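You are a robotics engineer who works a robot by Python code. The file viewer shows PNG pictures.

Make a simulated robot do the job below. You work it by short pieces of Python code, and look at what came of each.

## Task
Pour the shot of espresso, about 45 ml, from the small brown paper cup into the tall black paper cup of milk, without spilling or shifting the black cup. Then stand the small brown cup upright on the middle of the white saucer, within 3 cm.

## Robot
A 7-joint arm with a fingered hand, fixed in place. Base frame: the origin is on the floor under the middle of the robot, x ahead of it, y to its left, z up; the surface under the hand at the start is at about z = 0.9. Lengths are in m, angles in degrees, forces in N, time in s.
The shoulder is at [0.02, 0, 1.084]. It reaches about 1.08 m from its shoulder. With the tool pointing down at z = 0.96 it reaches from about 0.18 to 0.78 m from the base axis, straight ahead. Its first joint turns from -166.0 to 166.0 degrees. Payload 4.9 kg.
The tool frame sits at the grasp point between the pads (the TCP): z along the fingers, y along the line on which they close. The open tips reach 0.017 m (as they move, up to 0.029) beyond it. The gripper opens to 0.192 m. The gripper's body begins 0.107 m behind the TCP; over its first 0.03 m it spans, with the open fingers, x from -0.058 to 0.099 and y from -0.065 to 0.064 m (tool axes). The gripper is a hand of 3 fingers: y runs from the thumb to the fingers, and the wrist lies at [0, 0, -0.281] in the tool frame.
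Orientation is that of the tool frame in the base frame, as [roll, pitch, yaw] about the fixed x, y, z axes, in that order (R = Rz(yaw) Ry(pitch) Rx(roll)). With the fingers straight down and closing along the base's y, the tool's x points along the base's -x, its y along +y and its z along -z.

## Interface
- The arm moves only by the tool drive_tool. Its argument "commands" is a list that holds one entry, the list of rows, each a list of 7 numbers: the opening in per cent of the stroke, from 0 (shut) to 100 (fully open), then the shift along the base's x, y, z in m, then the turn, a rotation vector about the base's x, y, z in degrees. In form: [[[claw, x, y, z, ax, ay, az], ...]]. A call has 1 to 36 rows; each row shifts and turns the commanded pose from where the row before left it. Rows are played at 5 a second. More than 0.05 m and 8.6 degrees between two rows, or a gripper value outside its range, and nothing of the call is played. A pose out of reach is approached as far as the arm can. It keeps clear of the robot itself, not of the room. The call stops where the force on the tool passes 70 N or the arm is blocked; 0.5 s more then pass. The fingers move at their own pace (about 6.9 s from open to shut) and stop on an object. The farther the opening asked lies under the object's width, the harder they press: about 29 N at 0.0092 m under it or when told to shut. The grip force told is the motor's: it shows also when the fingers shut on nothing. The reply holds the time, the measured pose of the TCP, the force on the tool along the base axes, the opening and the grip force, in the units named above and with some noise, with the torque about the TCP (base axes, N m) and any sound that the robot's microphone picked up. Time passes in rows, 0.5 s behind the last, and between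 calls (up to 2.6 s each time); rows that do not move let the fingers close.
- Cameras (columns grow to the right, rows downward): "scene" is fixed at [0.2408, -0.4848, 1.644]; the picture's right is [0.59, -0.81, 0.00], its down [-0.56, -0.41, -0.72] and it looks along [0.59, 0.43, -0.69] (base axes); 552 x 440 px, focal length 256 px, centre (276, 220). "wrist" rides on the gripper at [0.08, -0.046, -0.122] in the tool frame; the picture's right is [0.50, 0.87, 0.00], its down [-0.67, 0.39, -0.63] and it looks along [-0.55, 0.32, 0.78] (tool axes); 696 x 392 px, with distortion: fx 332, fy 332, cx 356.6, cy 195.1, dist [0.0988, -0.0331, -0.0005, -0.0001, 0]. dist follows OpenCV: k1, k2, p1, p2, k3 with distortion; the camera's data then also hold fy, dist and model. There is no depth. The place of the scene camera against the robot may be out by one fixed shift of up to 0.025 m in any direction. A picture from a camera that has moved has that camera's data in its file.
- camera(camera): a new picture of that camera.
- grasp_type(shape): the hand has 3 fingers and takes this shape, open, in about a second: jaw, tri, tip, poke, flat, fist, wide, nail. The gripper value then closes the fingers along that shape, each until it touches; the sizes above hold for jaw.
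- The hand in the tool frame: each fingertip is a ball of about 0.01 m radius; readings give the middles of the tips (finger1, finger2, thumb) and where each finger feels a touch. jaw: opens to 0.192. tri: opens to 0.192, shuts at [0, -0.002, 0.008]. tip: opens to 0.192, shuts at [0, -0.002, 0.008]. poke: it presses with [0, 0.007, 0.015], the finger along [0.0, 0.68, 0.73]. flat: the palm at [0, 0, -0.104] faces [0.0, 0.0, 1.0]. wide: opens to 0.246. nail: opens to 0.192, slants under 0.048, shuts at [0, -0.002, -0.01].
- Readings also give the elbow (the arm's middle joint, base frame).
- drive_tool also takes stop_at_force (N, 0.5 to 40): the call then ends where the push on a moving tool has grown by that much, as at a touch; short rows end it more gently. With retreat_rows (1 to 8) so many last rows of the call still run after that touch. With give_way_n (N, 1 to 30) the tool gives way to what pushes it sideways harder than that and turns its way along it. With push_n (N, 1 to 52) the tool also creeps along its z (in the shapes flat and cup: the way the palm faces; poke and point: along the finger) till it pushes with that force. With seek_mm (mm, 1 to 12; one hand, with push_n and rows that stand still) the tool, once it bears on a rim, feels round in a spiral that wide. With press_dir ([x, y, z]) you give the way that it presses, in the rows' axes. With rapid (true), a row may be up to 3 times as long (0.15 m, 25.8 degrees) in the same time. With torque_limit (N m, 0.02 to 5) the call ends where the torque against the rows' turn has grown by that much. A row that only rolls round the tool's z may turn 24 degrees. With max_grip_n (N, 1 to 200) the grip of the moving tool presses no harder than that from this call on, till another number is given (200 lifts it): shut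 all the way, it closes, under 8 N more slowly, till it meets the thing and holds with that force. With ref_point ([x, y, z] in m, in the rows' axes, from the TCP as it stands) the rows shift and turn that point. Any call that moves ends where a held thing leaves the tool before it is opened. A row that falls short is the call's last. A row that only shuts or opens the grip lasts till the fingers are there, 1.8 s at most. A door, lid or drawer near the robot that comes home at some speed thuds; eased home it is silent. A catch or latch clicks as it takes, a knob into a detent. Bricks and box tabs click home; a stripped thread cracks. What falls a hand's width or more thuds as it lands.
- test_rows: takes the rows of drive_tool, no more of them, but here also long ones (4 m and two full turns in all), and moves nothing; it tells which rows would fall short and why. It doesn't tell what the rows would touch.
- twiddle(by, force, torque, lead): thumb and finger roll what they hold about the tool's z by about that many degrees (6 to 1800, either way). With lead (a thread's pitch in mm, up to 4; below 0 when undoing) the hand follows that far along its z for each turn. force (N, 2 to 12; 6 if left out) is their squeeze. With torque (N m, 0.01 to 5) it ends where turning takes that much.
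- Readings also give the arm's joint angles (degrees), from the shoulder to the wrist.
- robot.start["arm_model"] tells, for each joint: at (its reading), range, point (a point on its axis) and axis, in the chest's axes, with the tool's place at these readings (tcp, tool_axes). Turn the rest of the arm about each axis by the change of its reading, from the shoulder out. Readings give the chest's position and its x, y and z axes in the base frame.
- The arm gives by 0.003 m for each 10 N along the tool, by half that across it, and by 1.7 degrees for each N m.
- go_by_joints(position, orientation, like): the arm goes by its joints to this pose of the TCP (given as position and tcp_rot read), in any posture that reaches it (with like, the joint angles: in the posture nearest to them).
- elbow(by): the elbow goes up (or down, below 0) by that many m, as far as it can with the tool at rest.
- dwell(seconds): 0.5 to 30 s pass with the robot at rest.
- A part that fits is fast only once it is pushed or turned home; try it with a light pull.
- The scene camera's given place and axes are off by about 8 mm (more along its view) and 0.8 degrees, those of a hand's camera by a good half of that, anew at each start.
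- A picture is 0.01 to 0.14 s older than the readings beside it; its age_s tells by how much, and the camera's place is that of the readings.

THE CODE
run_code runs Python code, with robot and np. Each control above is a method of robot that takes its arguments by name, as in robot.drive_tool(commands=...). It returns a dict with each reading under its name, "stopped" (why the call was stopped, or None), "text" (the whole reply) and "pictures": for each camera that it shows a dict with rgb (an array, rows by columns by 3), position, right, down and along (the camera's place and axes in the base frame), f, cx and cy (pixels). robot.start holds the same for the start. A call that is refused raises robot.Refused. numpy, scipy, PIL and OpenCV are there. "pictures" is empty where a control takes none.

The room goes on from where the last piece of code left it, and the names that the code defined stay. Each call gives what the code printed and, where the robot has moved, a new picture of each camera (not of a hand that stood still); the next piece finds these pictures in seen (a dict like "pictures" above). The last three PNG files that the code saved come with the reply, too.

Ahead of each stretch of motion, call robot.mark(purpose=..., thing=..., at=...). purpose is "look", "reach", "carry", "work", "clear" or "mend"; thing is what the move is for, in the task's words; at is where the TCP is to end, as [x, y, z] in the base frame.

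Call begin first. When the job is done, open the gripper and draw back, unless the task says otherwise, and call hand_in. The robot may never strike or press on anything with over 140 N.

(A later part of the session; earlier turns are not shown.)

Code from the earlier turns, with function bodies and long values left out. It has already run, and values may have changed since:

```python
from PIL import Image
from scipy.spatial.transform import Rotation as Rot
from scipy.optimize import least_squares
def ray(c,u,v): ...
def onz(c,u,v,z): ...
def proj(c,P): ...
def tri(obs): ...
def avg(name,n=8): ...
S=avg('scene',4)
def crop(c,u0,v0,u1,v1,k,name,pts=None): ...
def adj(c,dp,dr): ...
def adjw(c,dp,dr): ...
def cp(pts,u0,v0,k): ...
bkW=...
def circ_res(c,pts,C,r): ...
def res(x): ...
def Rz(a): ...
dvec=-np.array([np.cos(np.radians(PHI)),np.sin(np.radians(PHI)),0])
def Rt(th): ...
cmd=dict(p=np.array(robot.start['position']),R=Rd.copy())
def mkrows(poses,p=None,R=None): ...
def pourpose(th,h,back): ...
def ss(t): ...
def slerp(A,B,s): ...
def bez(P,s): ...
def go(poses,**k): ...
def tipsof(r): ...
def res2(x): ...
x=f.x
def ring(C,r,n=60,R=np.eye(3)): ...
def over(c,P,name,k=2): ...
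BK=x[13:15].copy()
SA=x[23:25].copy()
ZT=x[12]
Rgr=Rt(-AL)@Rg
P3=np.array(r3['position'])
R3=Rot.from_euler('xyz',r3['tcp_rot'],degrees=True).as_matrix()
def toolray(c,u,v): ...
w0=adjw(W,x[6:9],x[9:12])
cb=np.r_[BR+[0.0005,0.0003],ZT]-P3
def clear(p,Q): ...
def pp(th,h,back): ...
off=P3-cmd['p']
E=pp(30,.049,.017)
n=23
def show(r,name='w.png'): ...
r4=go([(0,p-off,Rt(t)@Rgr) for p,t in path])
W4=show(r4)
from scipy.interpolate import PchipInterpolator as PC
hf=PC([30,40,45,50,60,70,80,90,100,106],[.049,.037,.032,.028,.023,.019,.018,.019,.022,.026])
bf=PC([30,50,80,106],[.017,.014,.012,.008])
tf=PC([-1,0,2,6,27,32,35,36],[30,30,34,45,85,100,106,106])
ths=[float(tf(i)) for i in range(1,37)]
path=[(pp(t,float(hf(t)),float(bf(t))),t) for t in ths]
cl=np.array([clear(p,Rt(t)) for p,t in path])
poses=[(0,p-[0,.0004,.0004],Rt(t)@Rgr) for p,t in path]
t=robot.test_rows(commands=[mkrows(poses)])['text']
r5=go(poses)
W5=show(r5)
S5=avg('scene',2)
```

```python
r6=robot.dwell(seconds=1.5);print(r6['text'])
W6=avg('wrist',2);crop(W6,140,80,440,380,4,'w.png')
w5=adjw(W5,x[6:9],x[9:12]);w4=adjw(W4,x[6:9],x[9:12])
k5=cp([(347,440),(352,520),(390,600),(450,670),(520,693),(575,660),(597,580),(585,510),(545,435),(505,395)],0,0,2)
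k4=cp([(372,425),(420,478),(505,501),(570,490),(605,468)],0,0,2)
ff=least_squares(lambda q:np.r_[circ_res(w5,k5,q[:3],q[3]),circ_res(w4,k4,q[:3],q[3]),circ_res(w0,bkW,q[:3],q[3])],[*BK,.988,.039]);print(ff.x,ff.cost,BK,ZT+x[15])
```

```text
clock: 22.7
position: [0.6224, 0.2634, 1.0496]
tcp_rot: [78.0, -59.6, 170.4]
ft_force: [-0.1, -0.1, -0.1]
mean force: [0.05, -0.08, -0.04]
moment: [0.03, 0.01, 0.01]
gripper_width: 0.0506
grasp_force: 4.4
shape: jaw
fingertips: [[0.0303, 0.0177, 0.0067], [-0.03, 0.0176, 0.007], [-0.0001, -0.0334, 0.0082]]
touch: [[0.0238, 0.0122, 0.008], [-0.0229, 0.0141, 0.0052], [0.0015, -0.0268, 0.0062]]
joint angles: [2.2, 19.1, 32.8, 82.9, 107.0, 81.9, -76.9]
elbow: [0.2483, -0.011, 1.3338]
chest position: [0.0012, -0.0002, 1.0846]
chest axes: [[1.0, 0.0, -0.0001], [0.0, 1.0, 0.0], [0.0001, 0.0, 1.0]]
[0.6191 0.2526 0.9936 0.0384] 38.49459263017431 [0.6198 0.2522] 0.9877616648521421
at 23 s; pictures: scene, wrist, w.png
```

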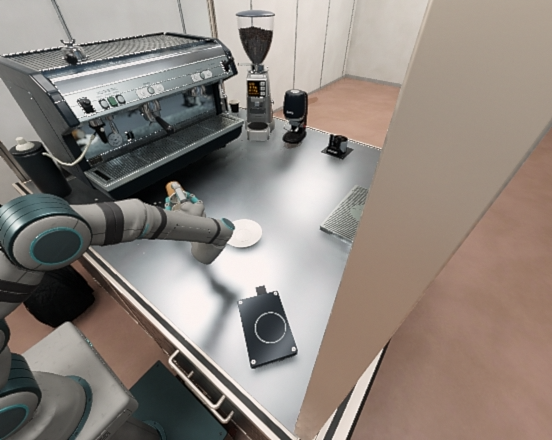

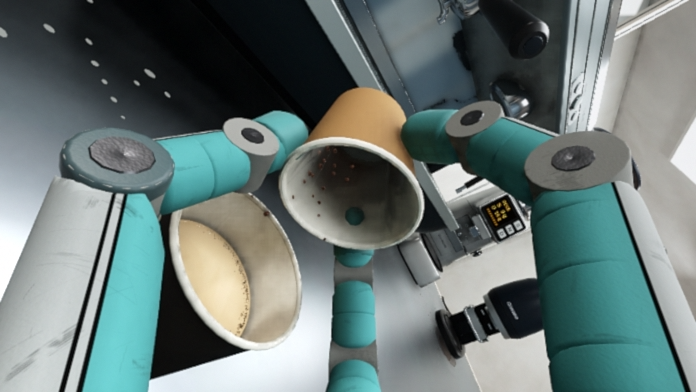

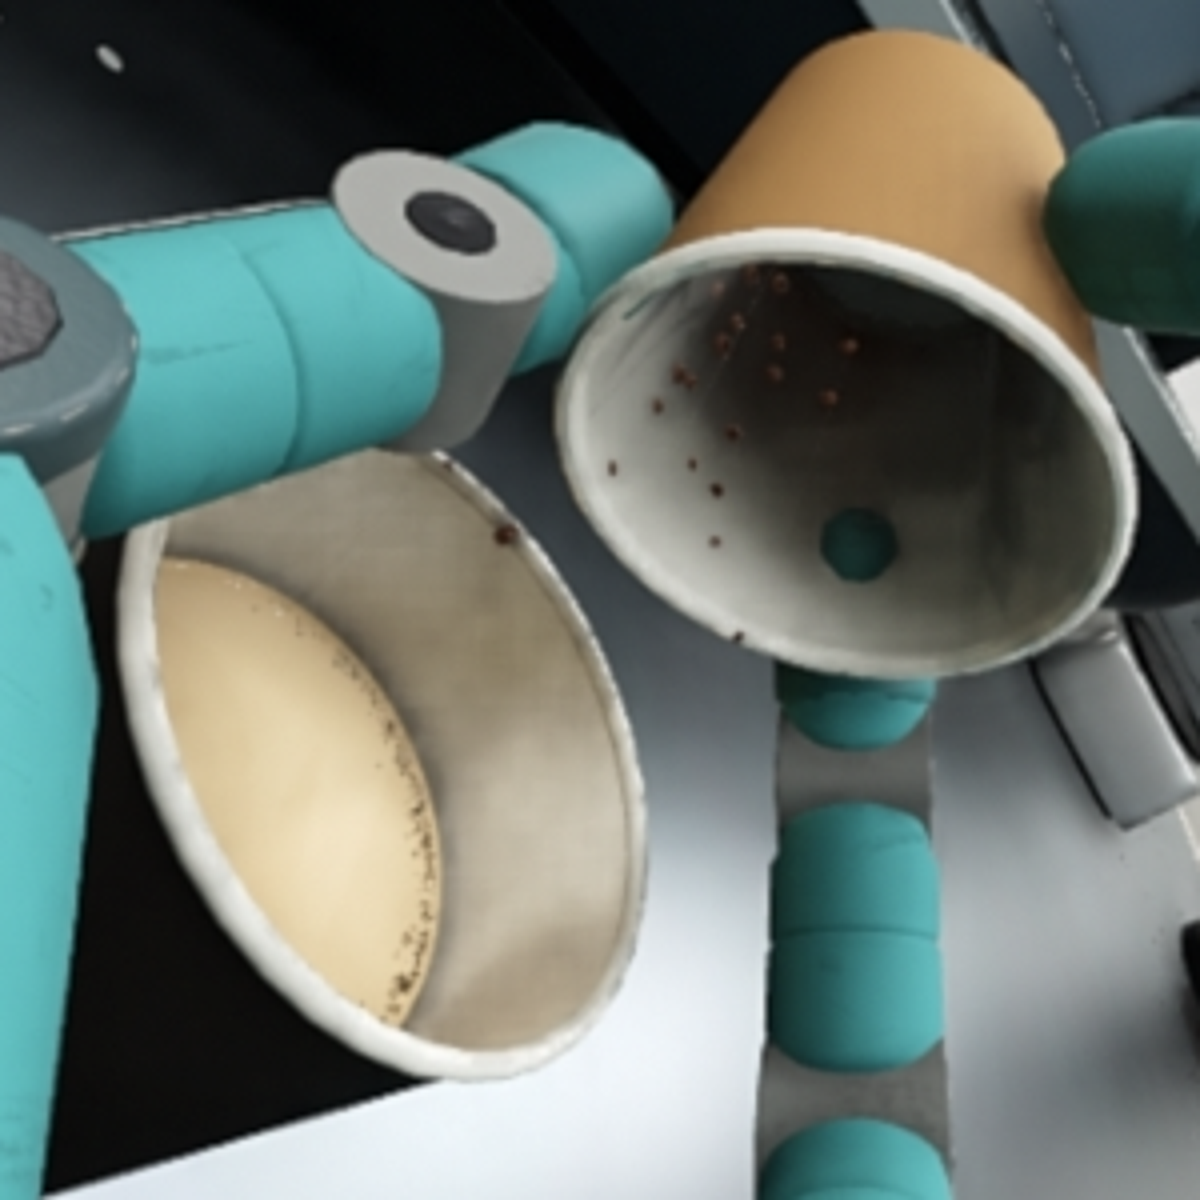

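```python
ZR=.995
p0=cmd['p'].copy();PL=np.r_[SA-cb[:2],P3[2]+.006];Hs=PL+[0,0,.02];n=28
path=[]
for i in range(1,n+1):
    s=ss(i/n);th=106*(1-ss(i/21))
    path.append((bez([p0,p0+[0,0,.045],np.r_[p0[:2],1.11],np.r_[Hs[:2],1.10],np.r_[Hs[:2],1.04],Hs],s),th))
cl=np.array([clear(p,Rt(t)) for p,t in path]);print(np.round(cl.T,3))
poses=[(0,p-off*min(1,(i+1)/10),Rt(t)@Rgr) for i,(p,t) in enumerate(path)]
t=robot.test_rows(commands=[mkrows(poses)])['text'];print(t)
assert cl[:,0].min()>.005 and cl[:,1].min()>.02 and 'every row is in reach' in t
robot.mark(purpose='carry',thing='small brown paper cup to the white saucer',at=[float(v) for v in PL])
r7=go(poses)
W7=show(r7)
S7=avg('scene',2);crop(S7,140,170,290,280,8,'sc.png')
```

```text
[[0.009 0.012 0.017 0.024 0.032 0.041 0.049 0.05  0.05  0.048 0.047 0.046
  0.052 0.063 0.078 0.097 0.117 0.129 0.135 0.137 0.137 0.13  0.123 0.116
  0.111 0.107 0.104 0.103]
 [0.061 0.073 0.089 0.101 0.117 0.134 0.147 0.148 0.148 0.147 0.145 0.143
  0.139 0.135 0.13  0.123 0.115 0.106 0.097 0.086 0.075 0.063 0.053 0.044
  0.036 0.031 0.027 0.026]]
every row is in reach
fingertips at the last pose, as now bent (base frame): [[0.719, 0.061, 0.961], [0.73, 0.003, 0.97], [0.674, 0.024, 0.969]]
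clock: 28.4
position: [0.7083, 0.031, 0.9743]
tcp_rot: [-174.9, 8.9, 100.4]
ft_force: [0.8, -0.1, 0.3]
moment: [-0.05, 0.0, -0.02]
gripper_width: 0.0516
grasp_force: 5.2
shape: jaw
fingertips: [[0.0303, 0.0177, 0.0067], [-0.0314, 0.0175, 0.0063], [0.0001, -0.0343, 0.0071]]
touch: [[0.0236, 0.0135, 0.0068], [-0.0238, 0.0139, 0.0043], [0.0011, -0.0259, 0.0052]]
joint angles: [-11.7, 41.6, 9.0, 53.4, -8.8, 81.5, 3.4]
elbow: [0.2959, 0.057, 1.3013]
joints allow a turn about the tool's z of: [160.0, -170.0]
chest position: [0.0012, -0.0001, 1.0846]
chest axes: [[1.0, 0.0, -0.0001], [0.0, 1.0, -0.0001], [0.0001, 0.0001, 1.0]]
stopped None cmd [0.7075 0.0312 0.9731]
at 28 s; pictures: scene, wrist, w.png, sc.png
```

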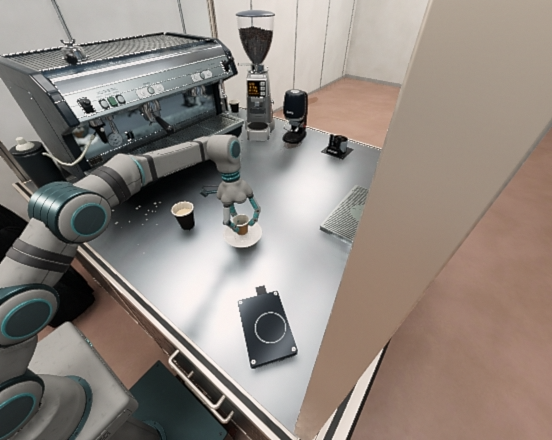

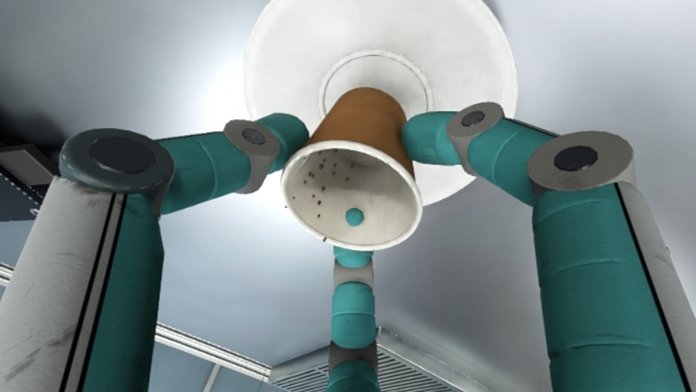

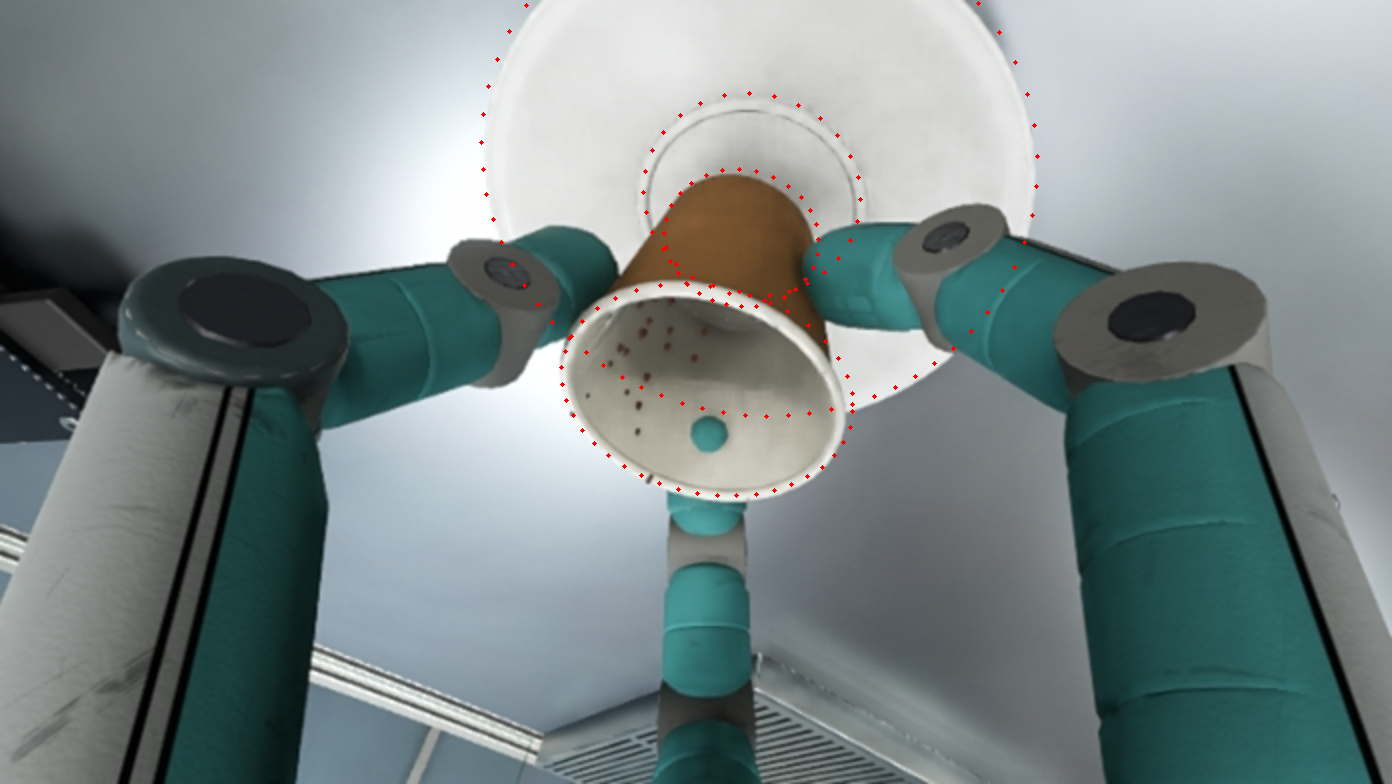

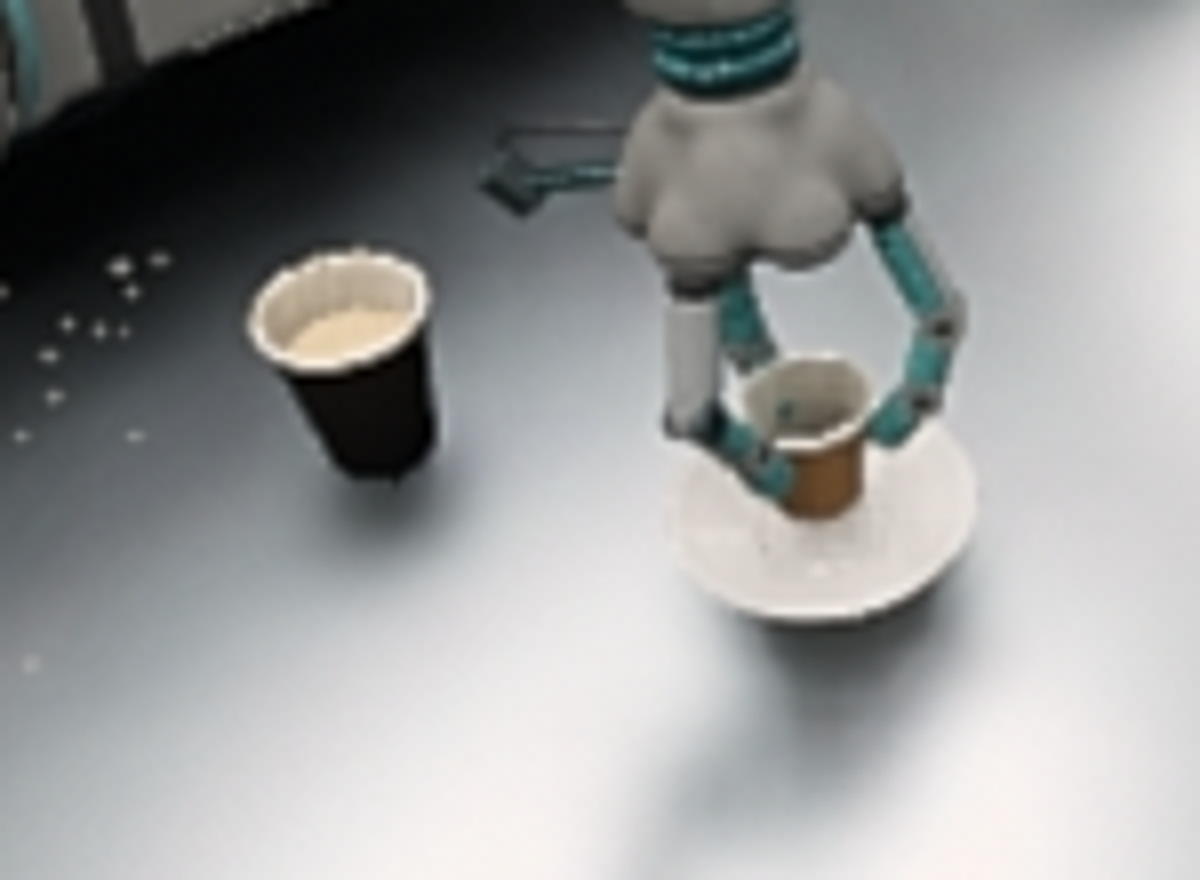

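```python
robot.mark(purpose='carry',thing='small brown paper cup onto the white saucer',at=[float(v) for v in PL])
rows=[[0,0,0,-d,0,0,0] for d in [.004,.004,.003,.002,.002,.0015,.0015,.0015,.0015,.0015,.0015]]
r8=robot.drive_tool(commands=[rows],stop_at_force=1.5);print(r8['text'],r8['stopped'])
W8=show(r8)
```

```text
clock: 31.2
position: [0.708, 0.031, 0.9547]
tcp_rot: [-175.0, 8.8, 100.4]
ft_force: [0.7, -0.9, 1.6]
moment: [0.03, -0.01, 0.01]
gripper_width: 0.0513
grasp_force: 5.1
shape: jaw
fingertips: [[0.0303, 0.0177, 0.0067], [-0.0301, 0.0168, 0.0075], [0.0001, -0.0343, 0.0071]]
touch: [[0.0234, 0.0127, 0.0076], [-0.0232, 0.0142, 0.0062], [0.0014, -0.0259, 0.0052]]
joint angles: [-11.7, 41.8, 10.1, 54.3, -8.8, 79.3, 3.7]
elbow: [0.3049, 0.0612, 1.2989]
joints allow a turn about the tool's z of: [160.0, -170.0]
chest position: [0.0012, -0.0001, 1.0846]
chest axes: [[1.0, 0.0, -0.0001], [0.0, 1.0, 0.0], [0.0001, 0.0, 1.0]]
stopped in row 11: the force on the tool changed by as much as was asked; the commanded pose now lies on the row's line, as far along as the tool got stopped in row 11: the force on the tool changed by as much as was asked; the commanded pose now lies on the row's line, as far along as the tool got
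at 31 s; pictures: scene, wrist, w.png
```

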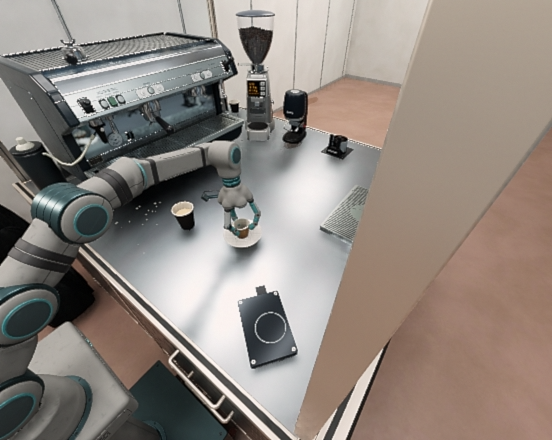

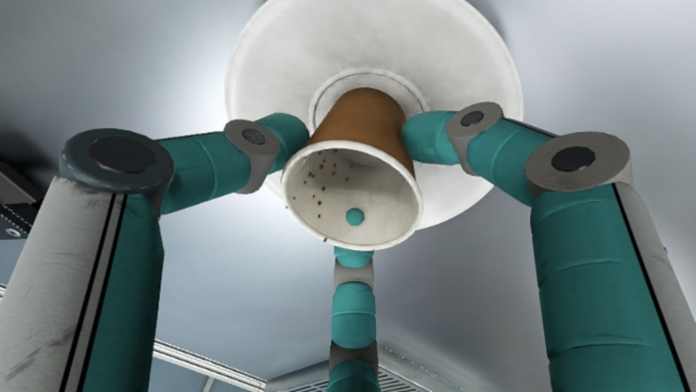

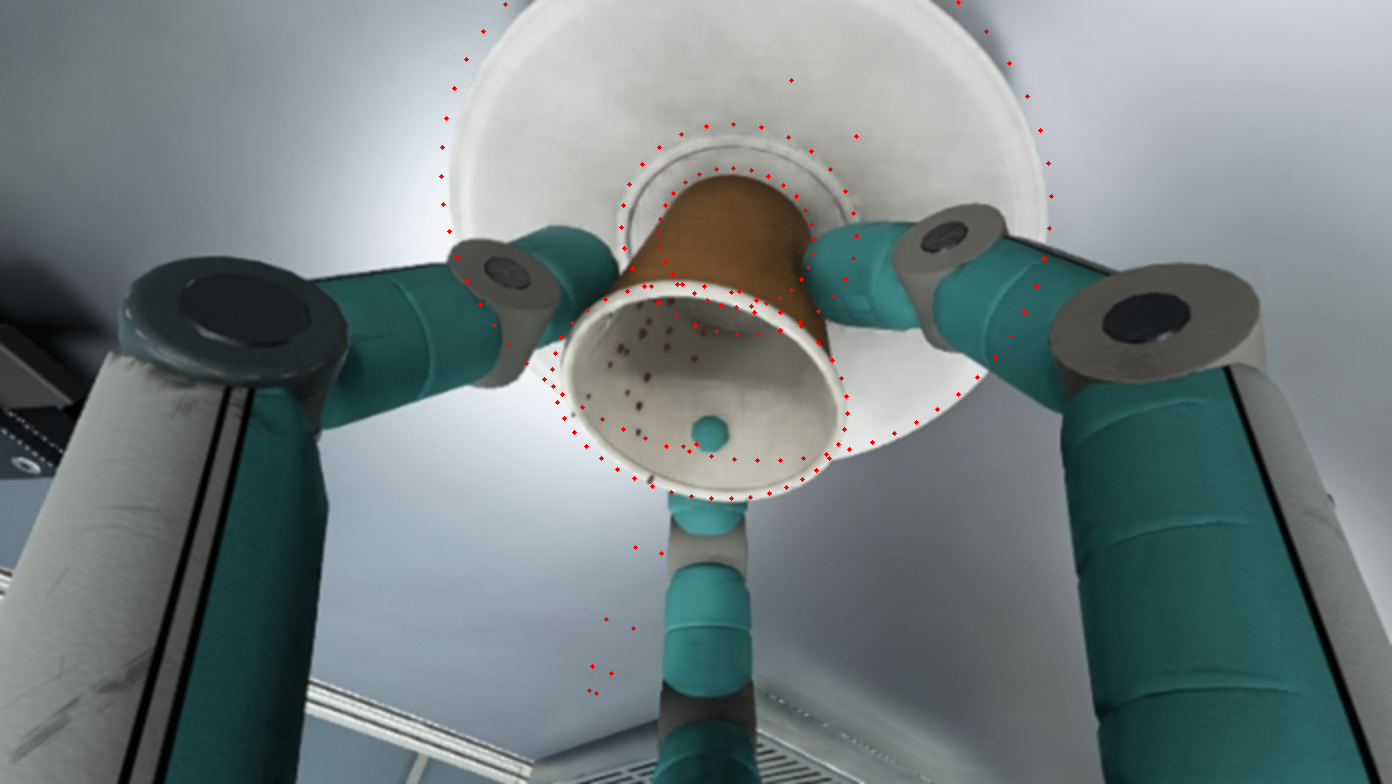

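```python
p0=np.array(r8['position']);U=p0+[-.05,0,.17]
robot.mark(purpose='clear',thing='small brown paper cup',at=[float(v) for v in U])
r9=robot.drive_tool(commands=[[[50,0,0,0,0,0,0]]]);print(r9['gripper_width'],r9['position'],r9.get('touch'))
assert r9['gripper_width']>.082
cmd['p']=p0.copy();n=11
r10=go([(50+30*max(0,i-1)/(n-1),bez([p0,p0+[0,0,.08],p0+[0,0,.14],U],ss(i/n)),cmd['R']) for i in range(1,n+1)])
W10=avg('wrist',3);S10=avg('scene',4);crop(S10,140,170,290,280,8,'sc.png')
Image.fromarray(W10['rgb']).resize((1392,784),Image.BICUBIC).save('w.png')
a=np.hstack([S['rgb'][190:250,155:215],S10['rgb'][190:250,155:215]]);Image.fromarray(a).resize((1440,720),Image.BICUBIC).save('cmp.png')
```

```text
0.096 [0.707, 0.0302, 0.9521] None
clock: 35.2
position: [0.6585, 0.0304, 1.1217]
tcp_rot: [-175.0, 8.8, 100.4]
ft_force: [-0.4, -1.0, 0.1]
moment: [0.01, -0.01, 0.01]
gripper_width: 0.1496
grasp_force: 0.1
shape: jaw
fingertips: [[0.0735, 0.0428, 0.0076], [-0.0736, 0.0419, 0.0087], [0.0001, -0.0873, 0.0077]]
joint angles: [-12.6, 31.6, 4.9, 55.0, -8.6, 94.0, 2.3]
elbow: [0.2497, 0.0495, 1.3586]
joints allow a turn about the tool's z of: [170.0, -170.0]
chest position: [0.0012, -0.0001, 1.0846]
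chest axes: [[1.0, 0.0, -0.0001], [0.0, 1.0, 0.0], [0.0001, 0.0, 1.0]]
stopped None cmd [0.658  0.031  1.1247]
at 35 s; pictures: scene, wrist, sc.png, w.png, cmp.png
```

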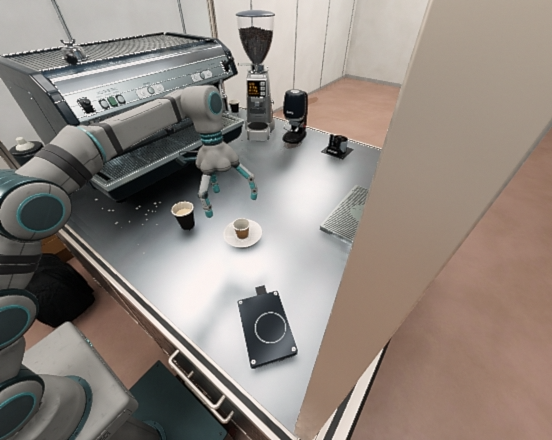

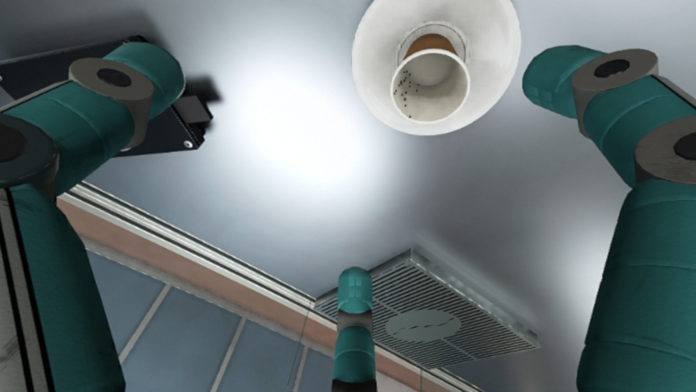

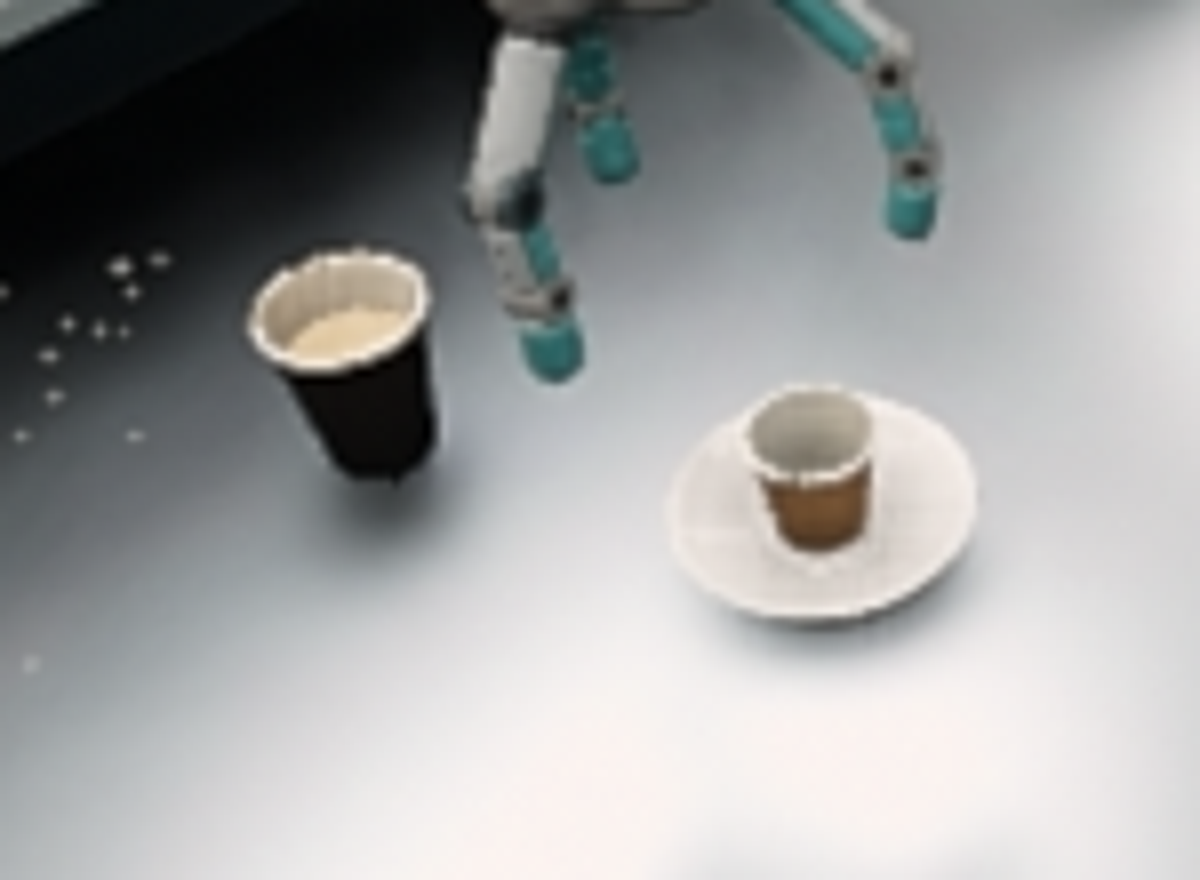

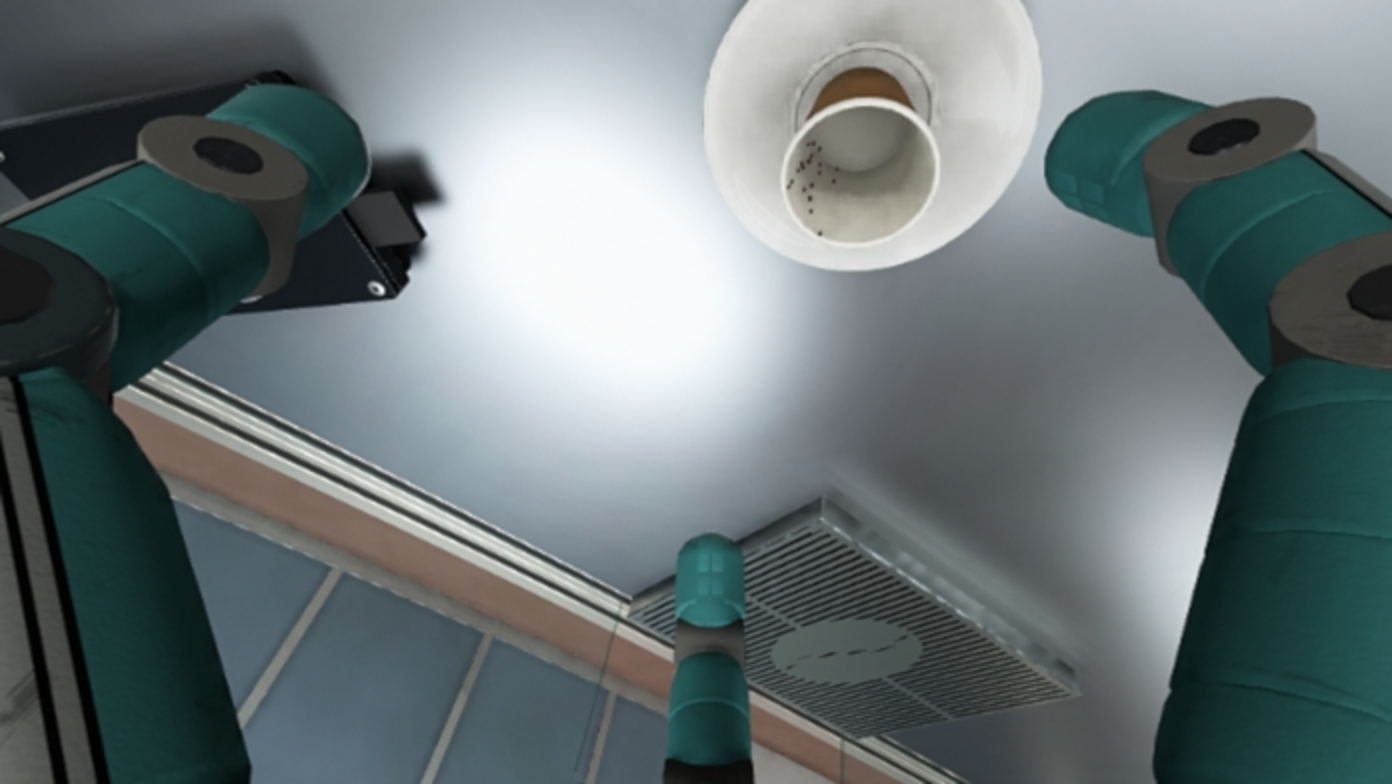

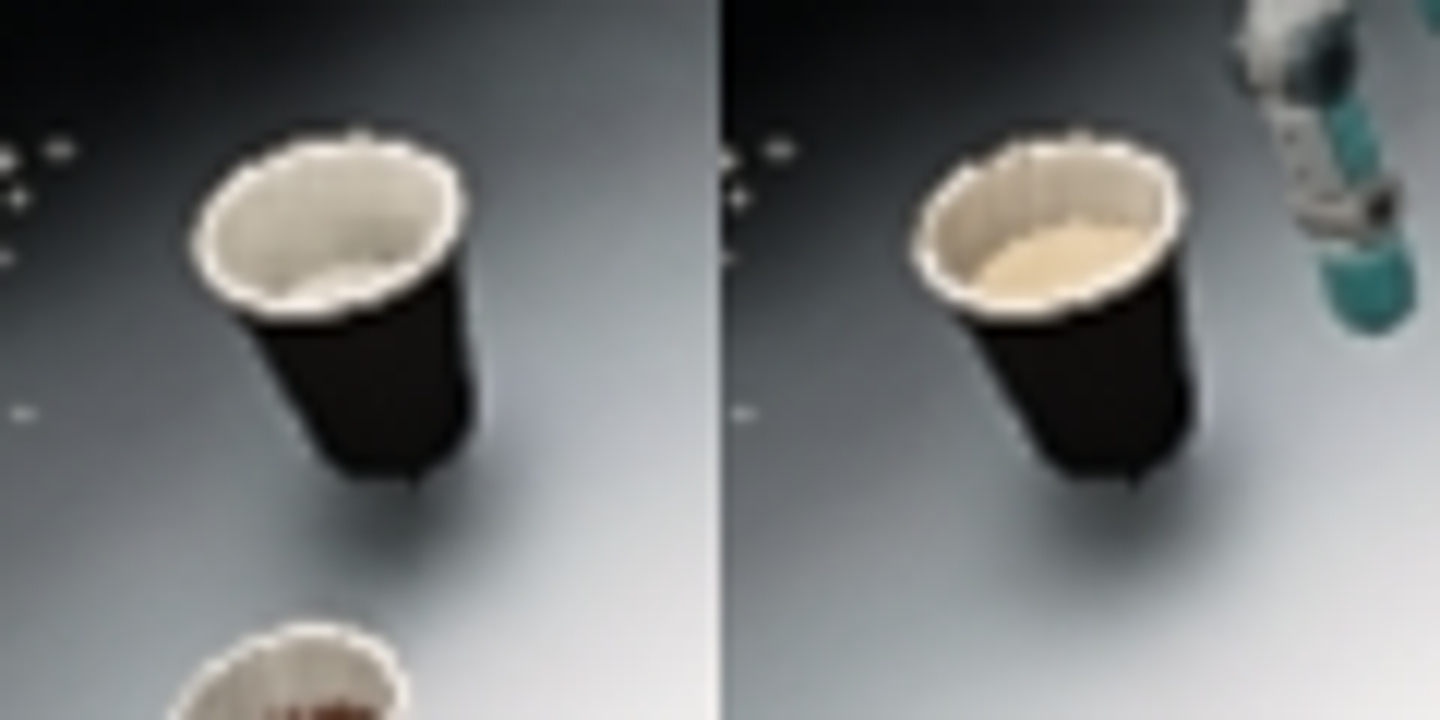

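Request:
hand_in()

```text
Handed in.
```

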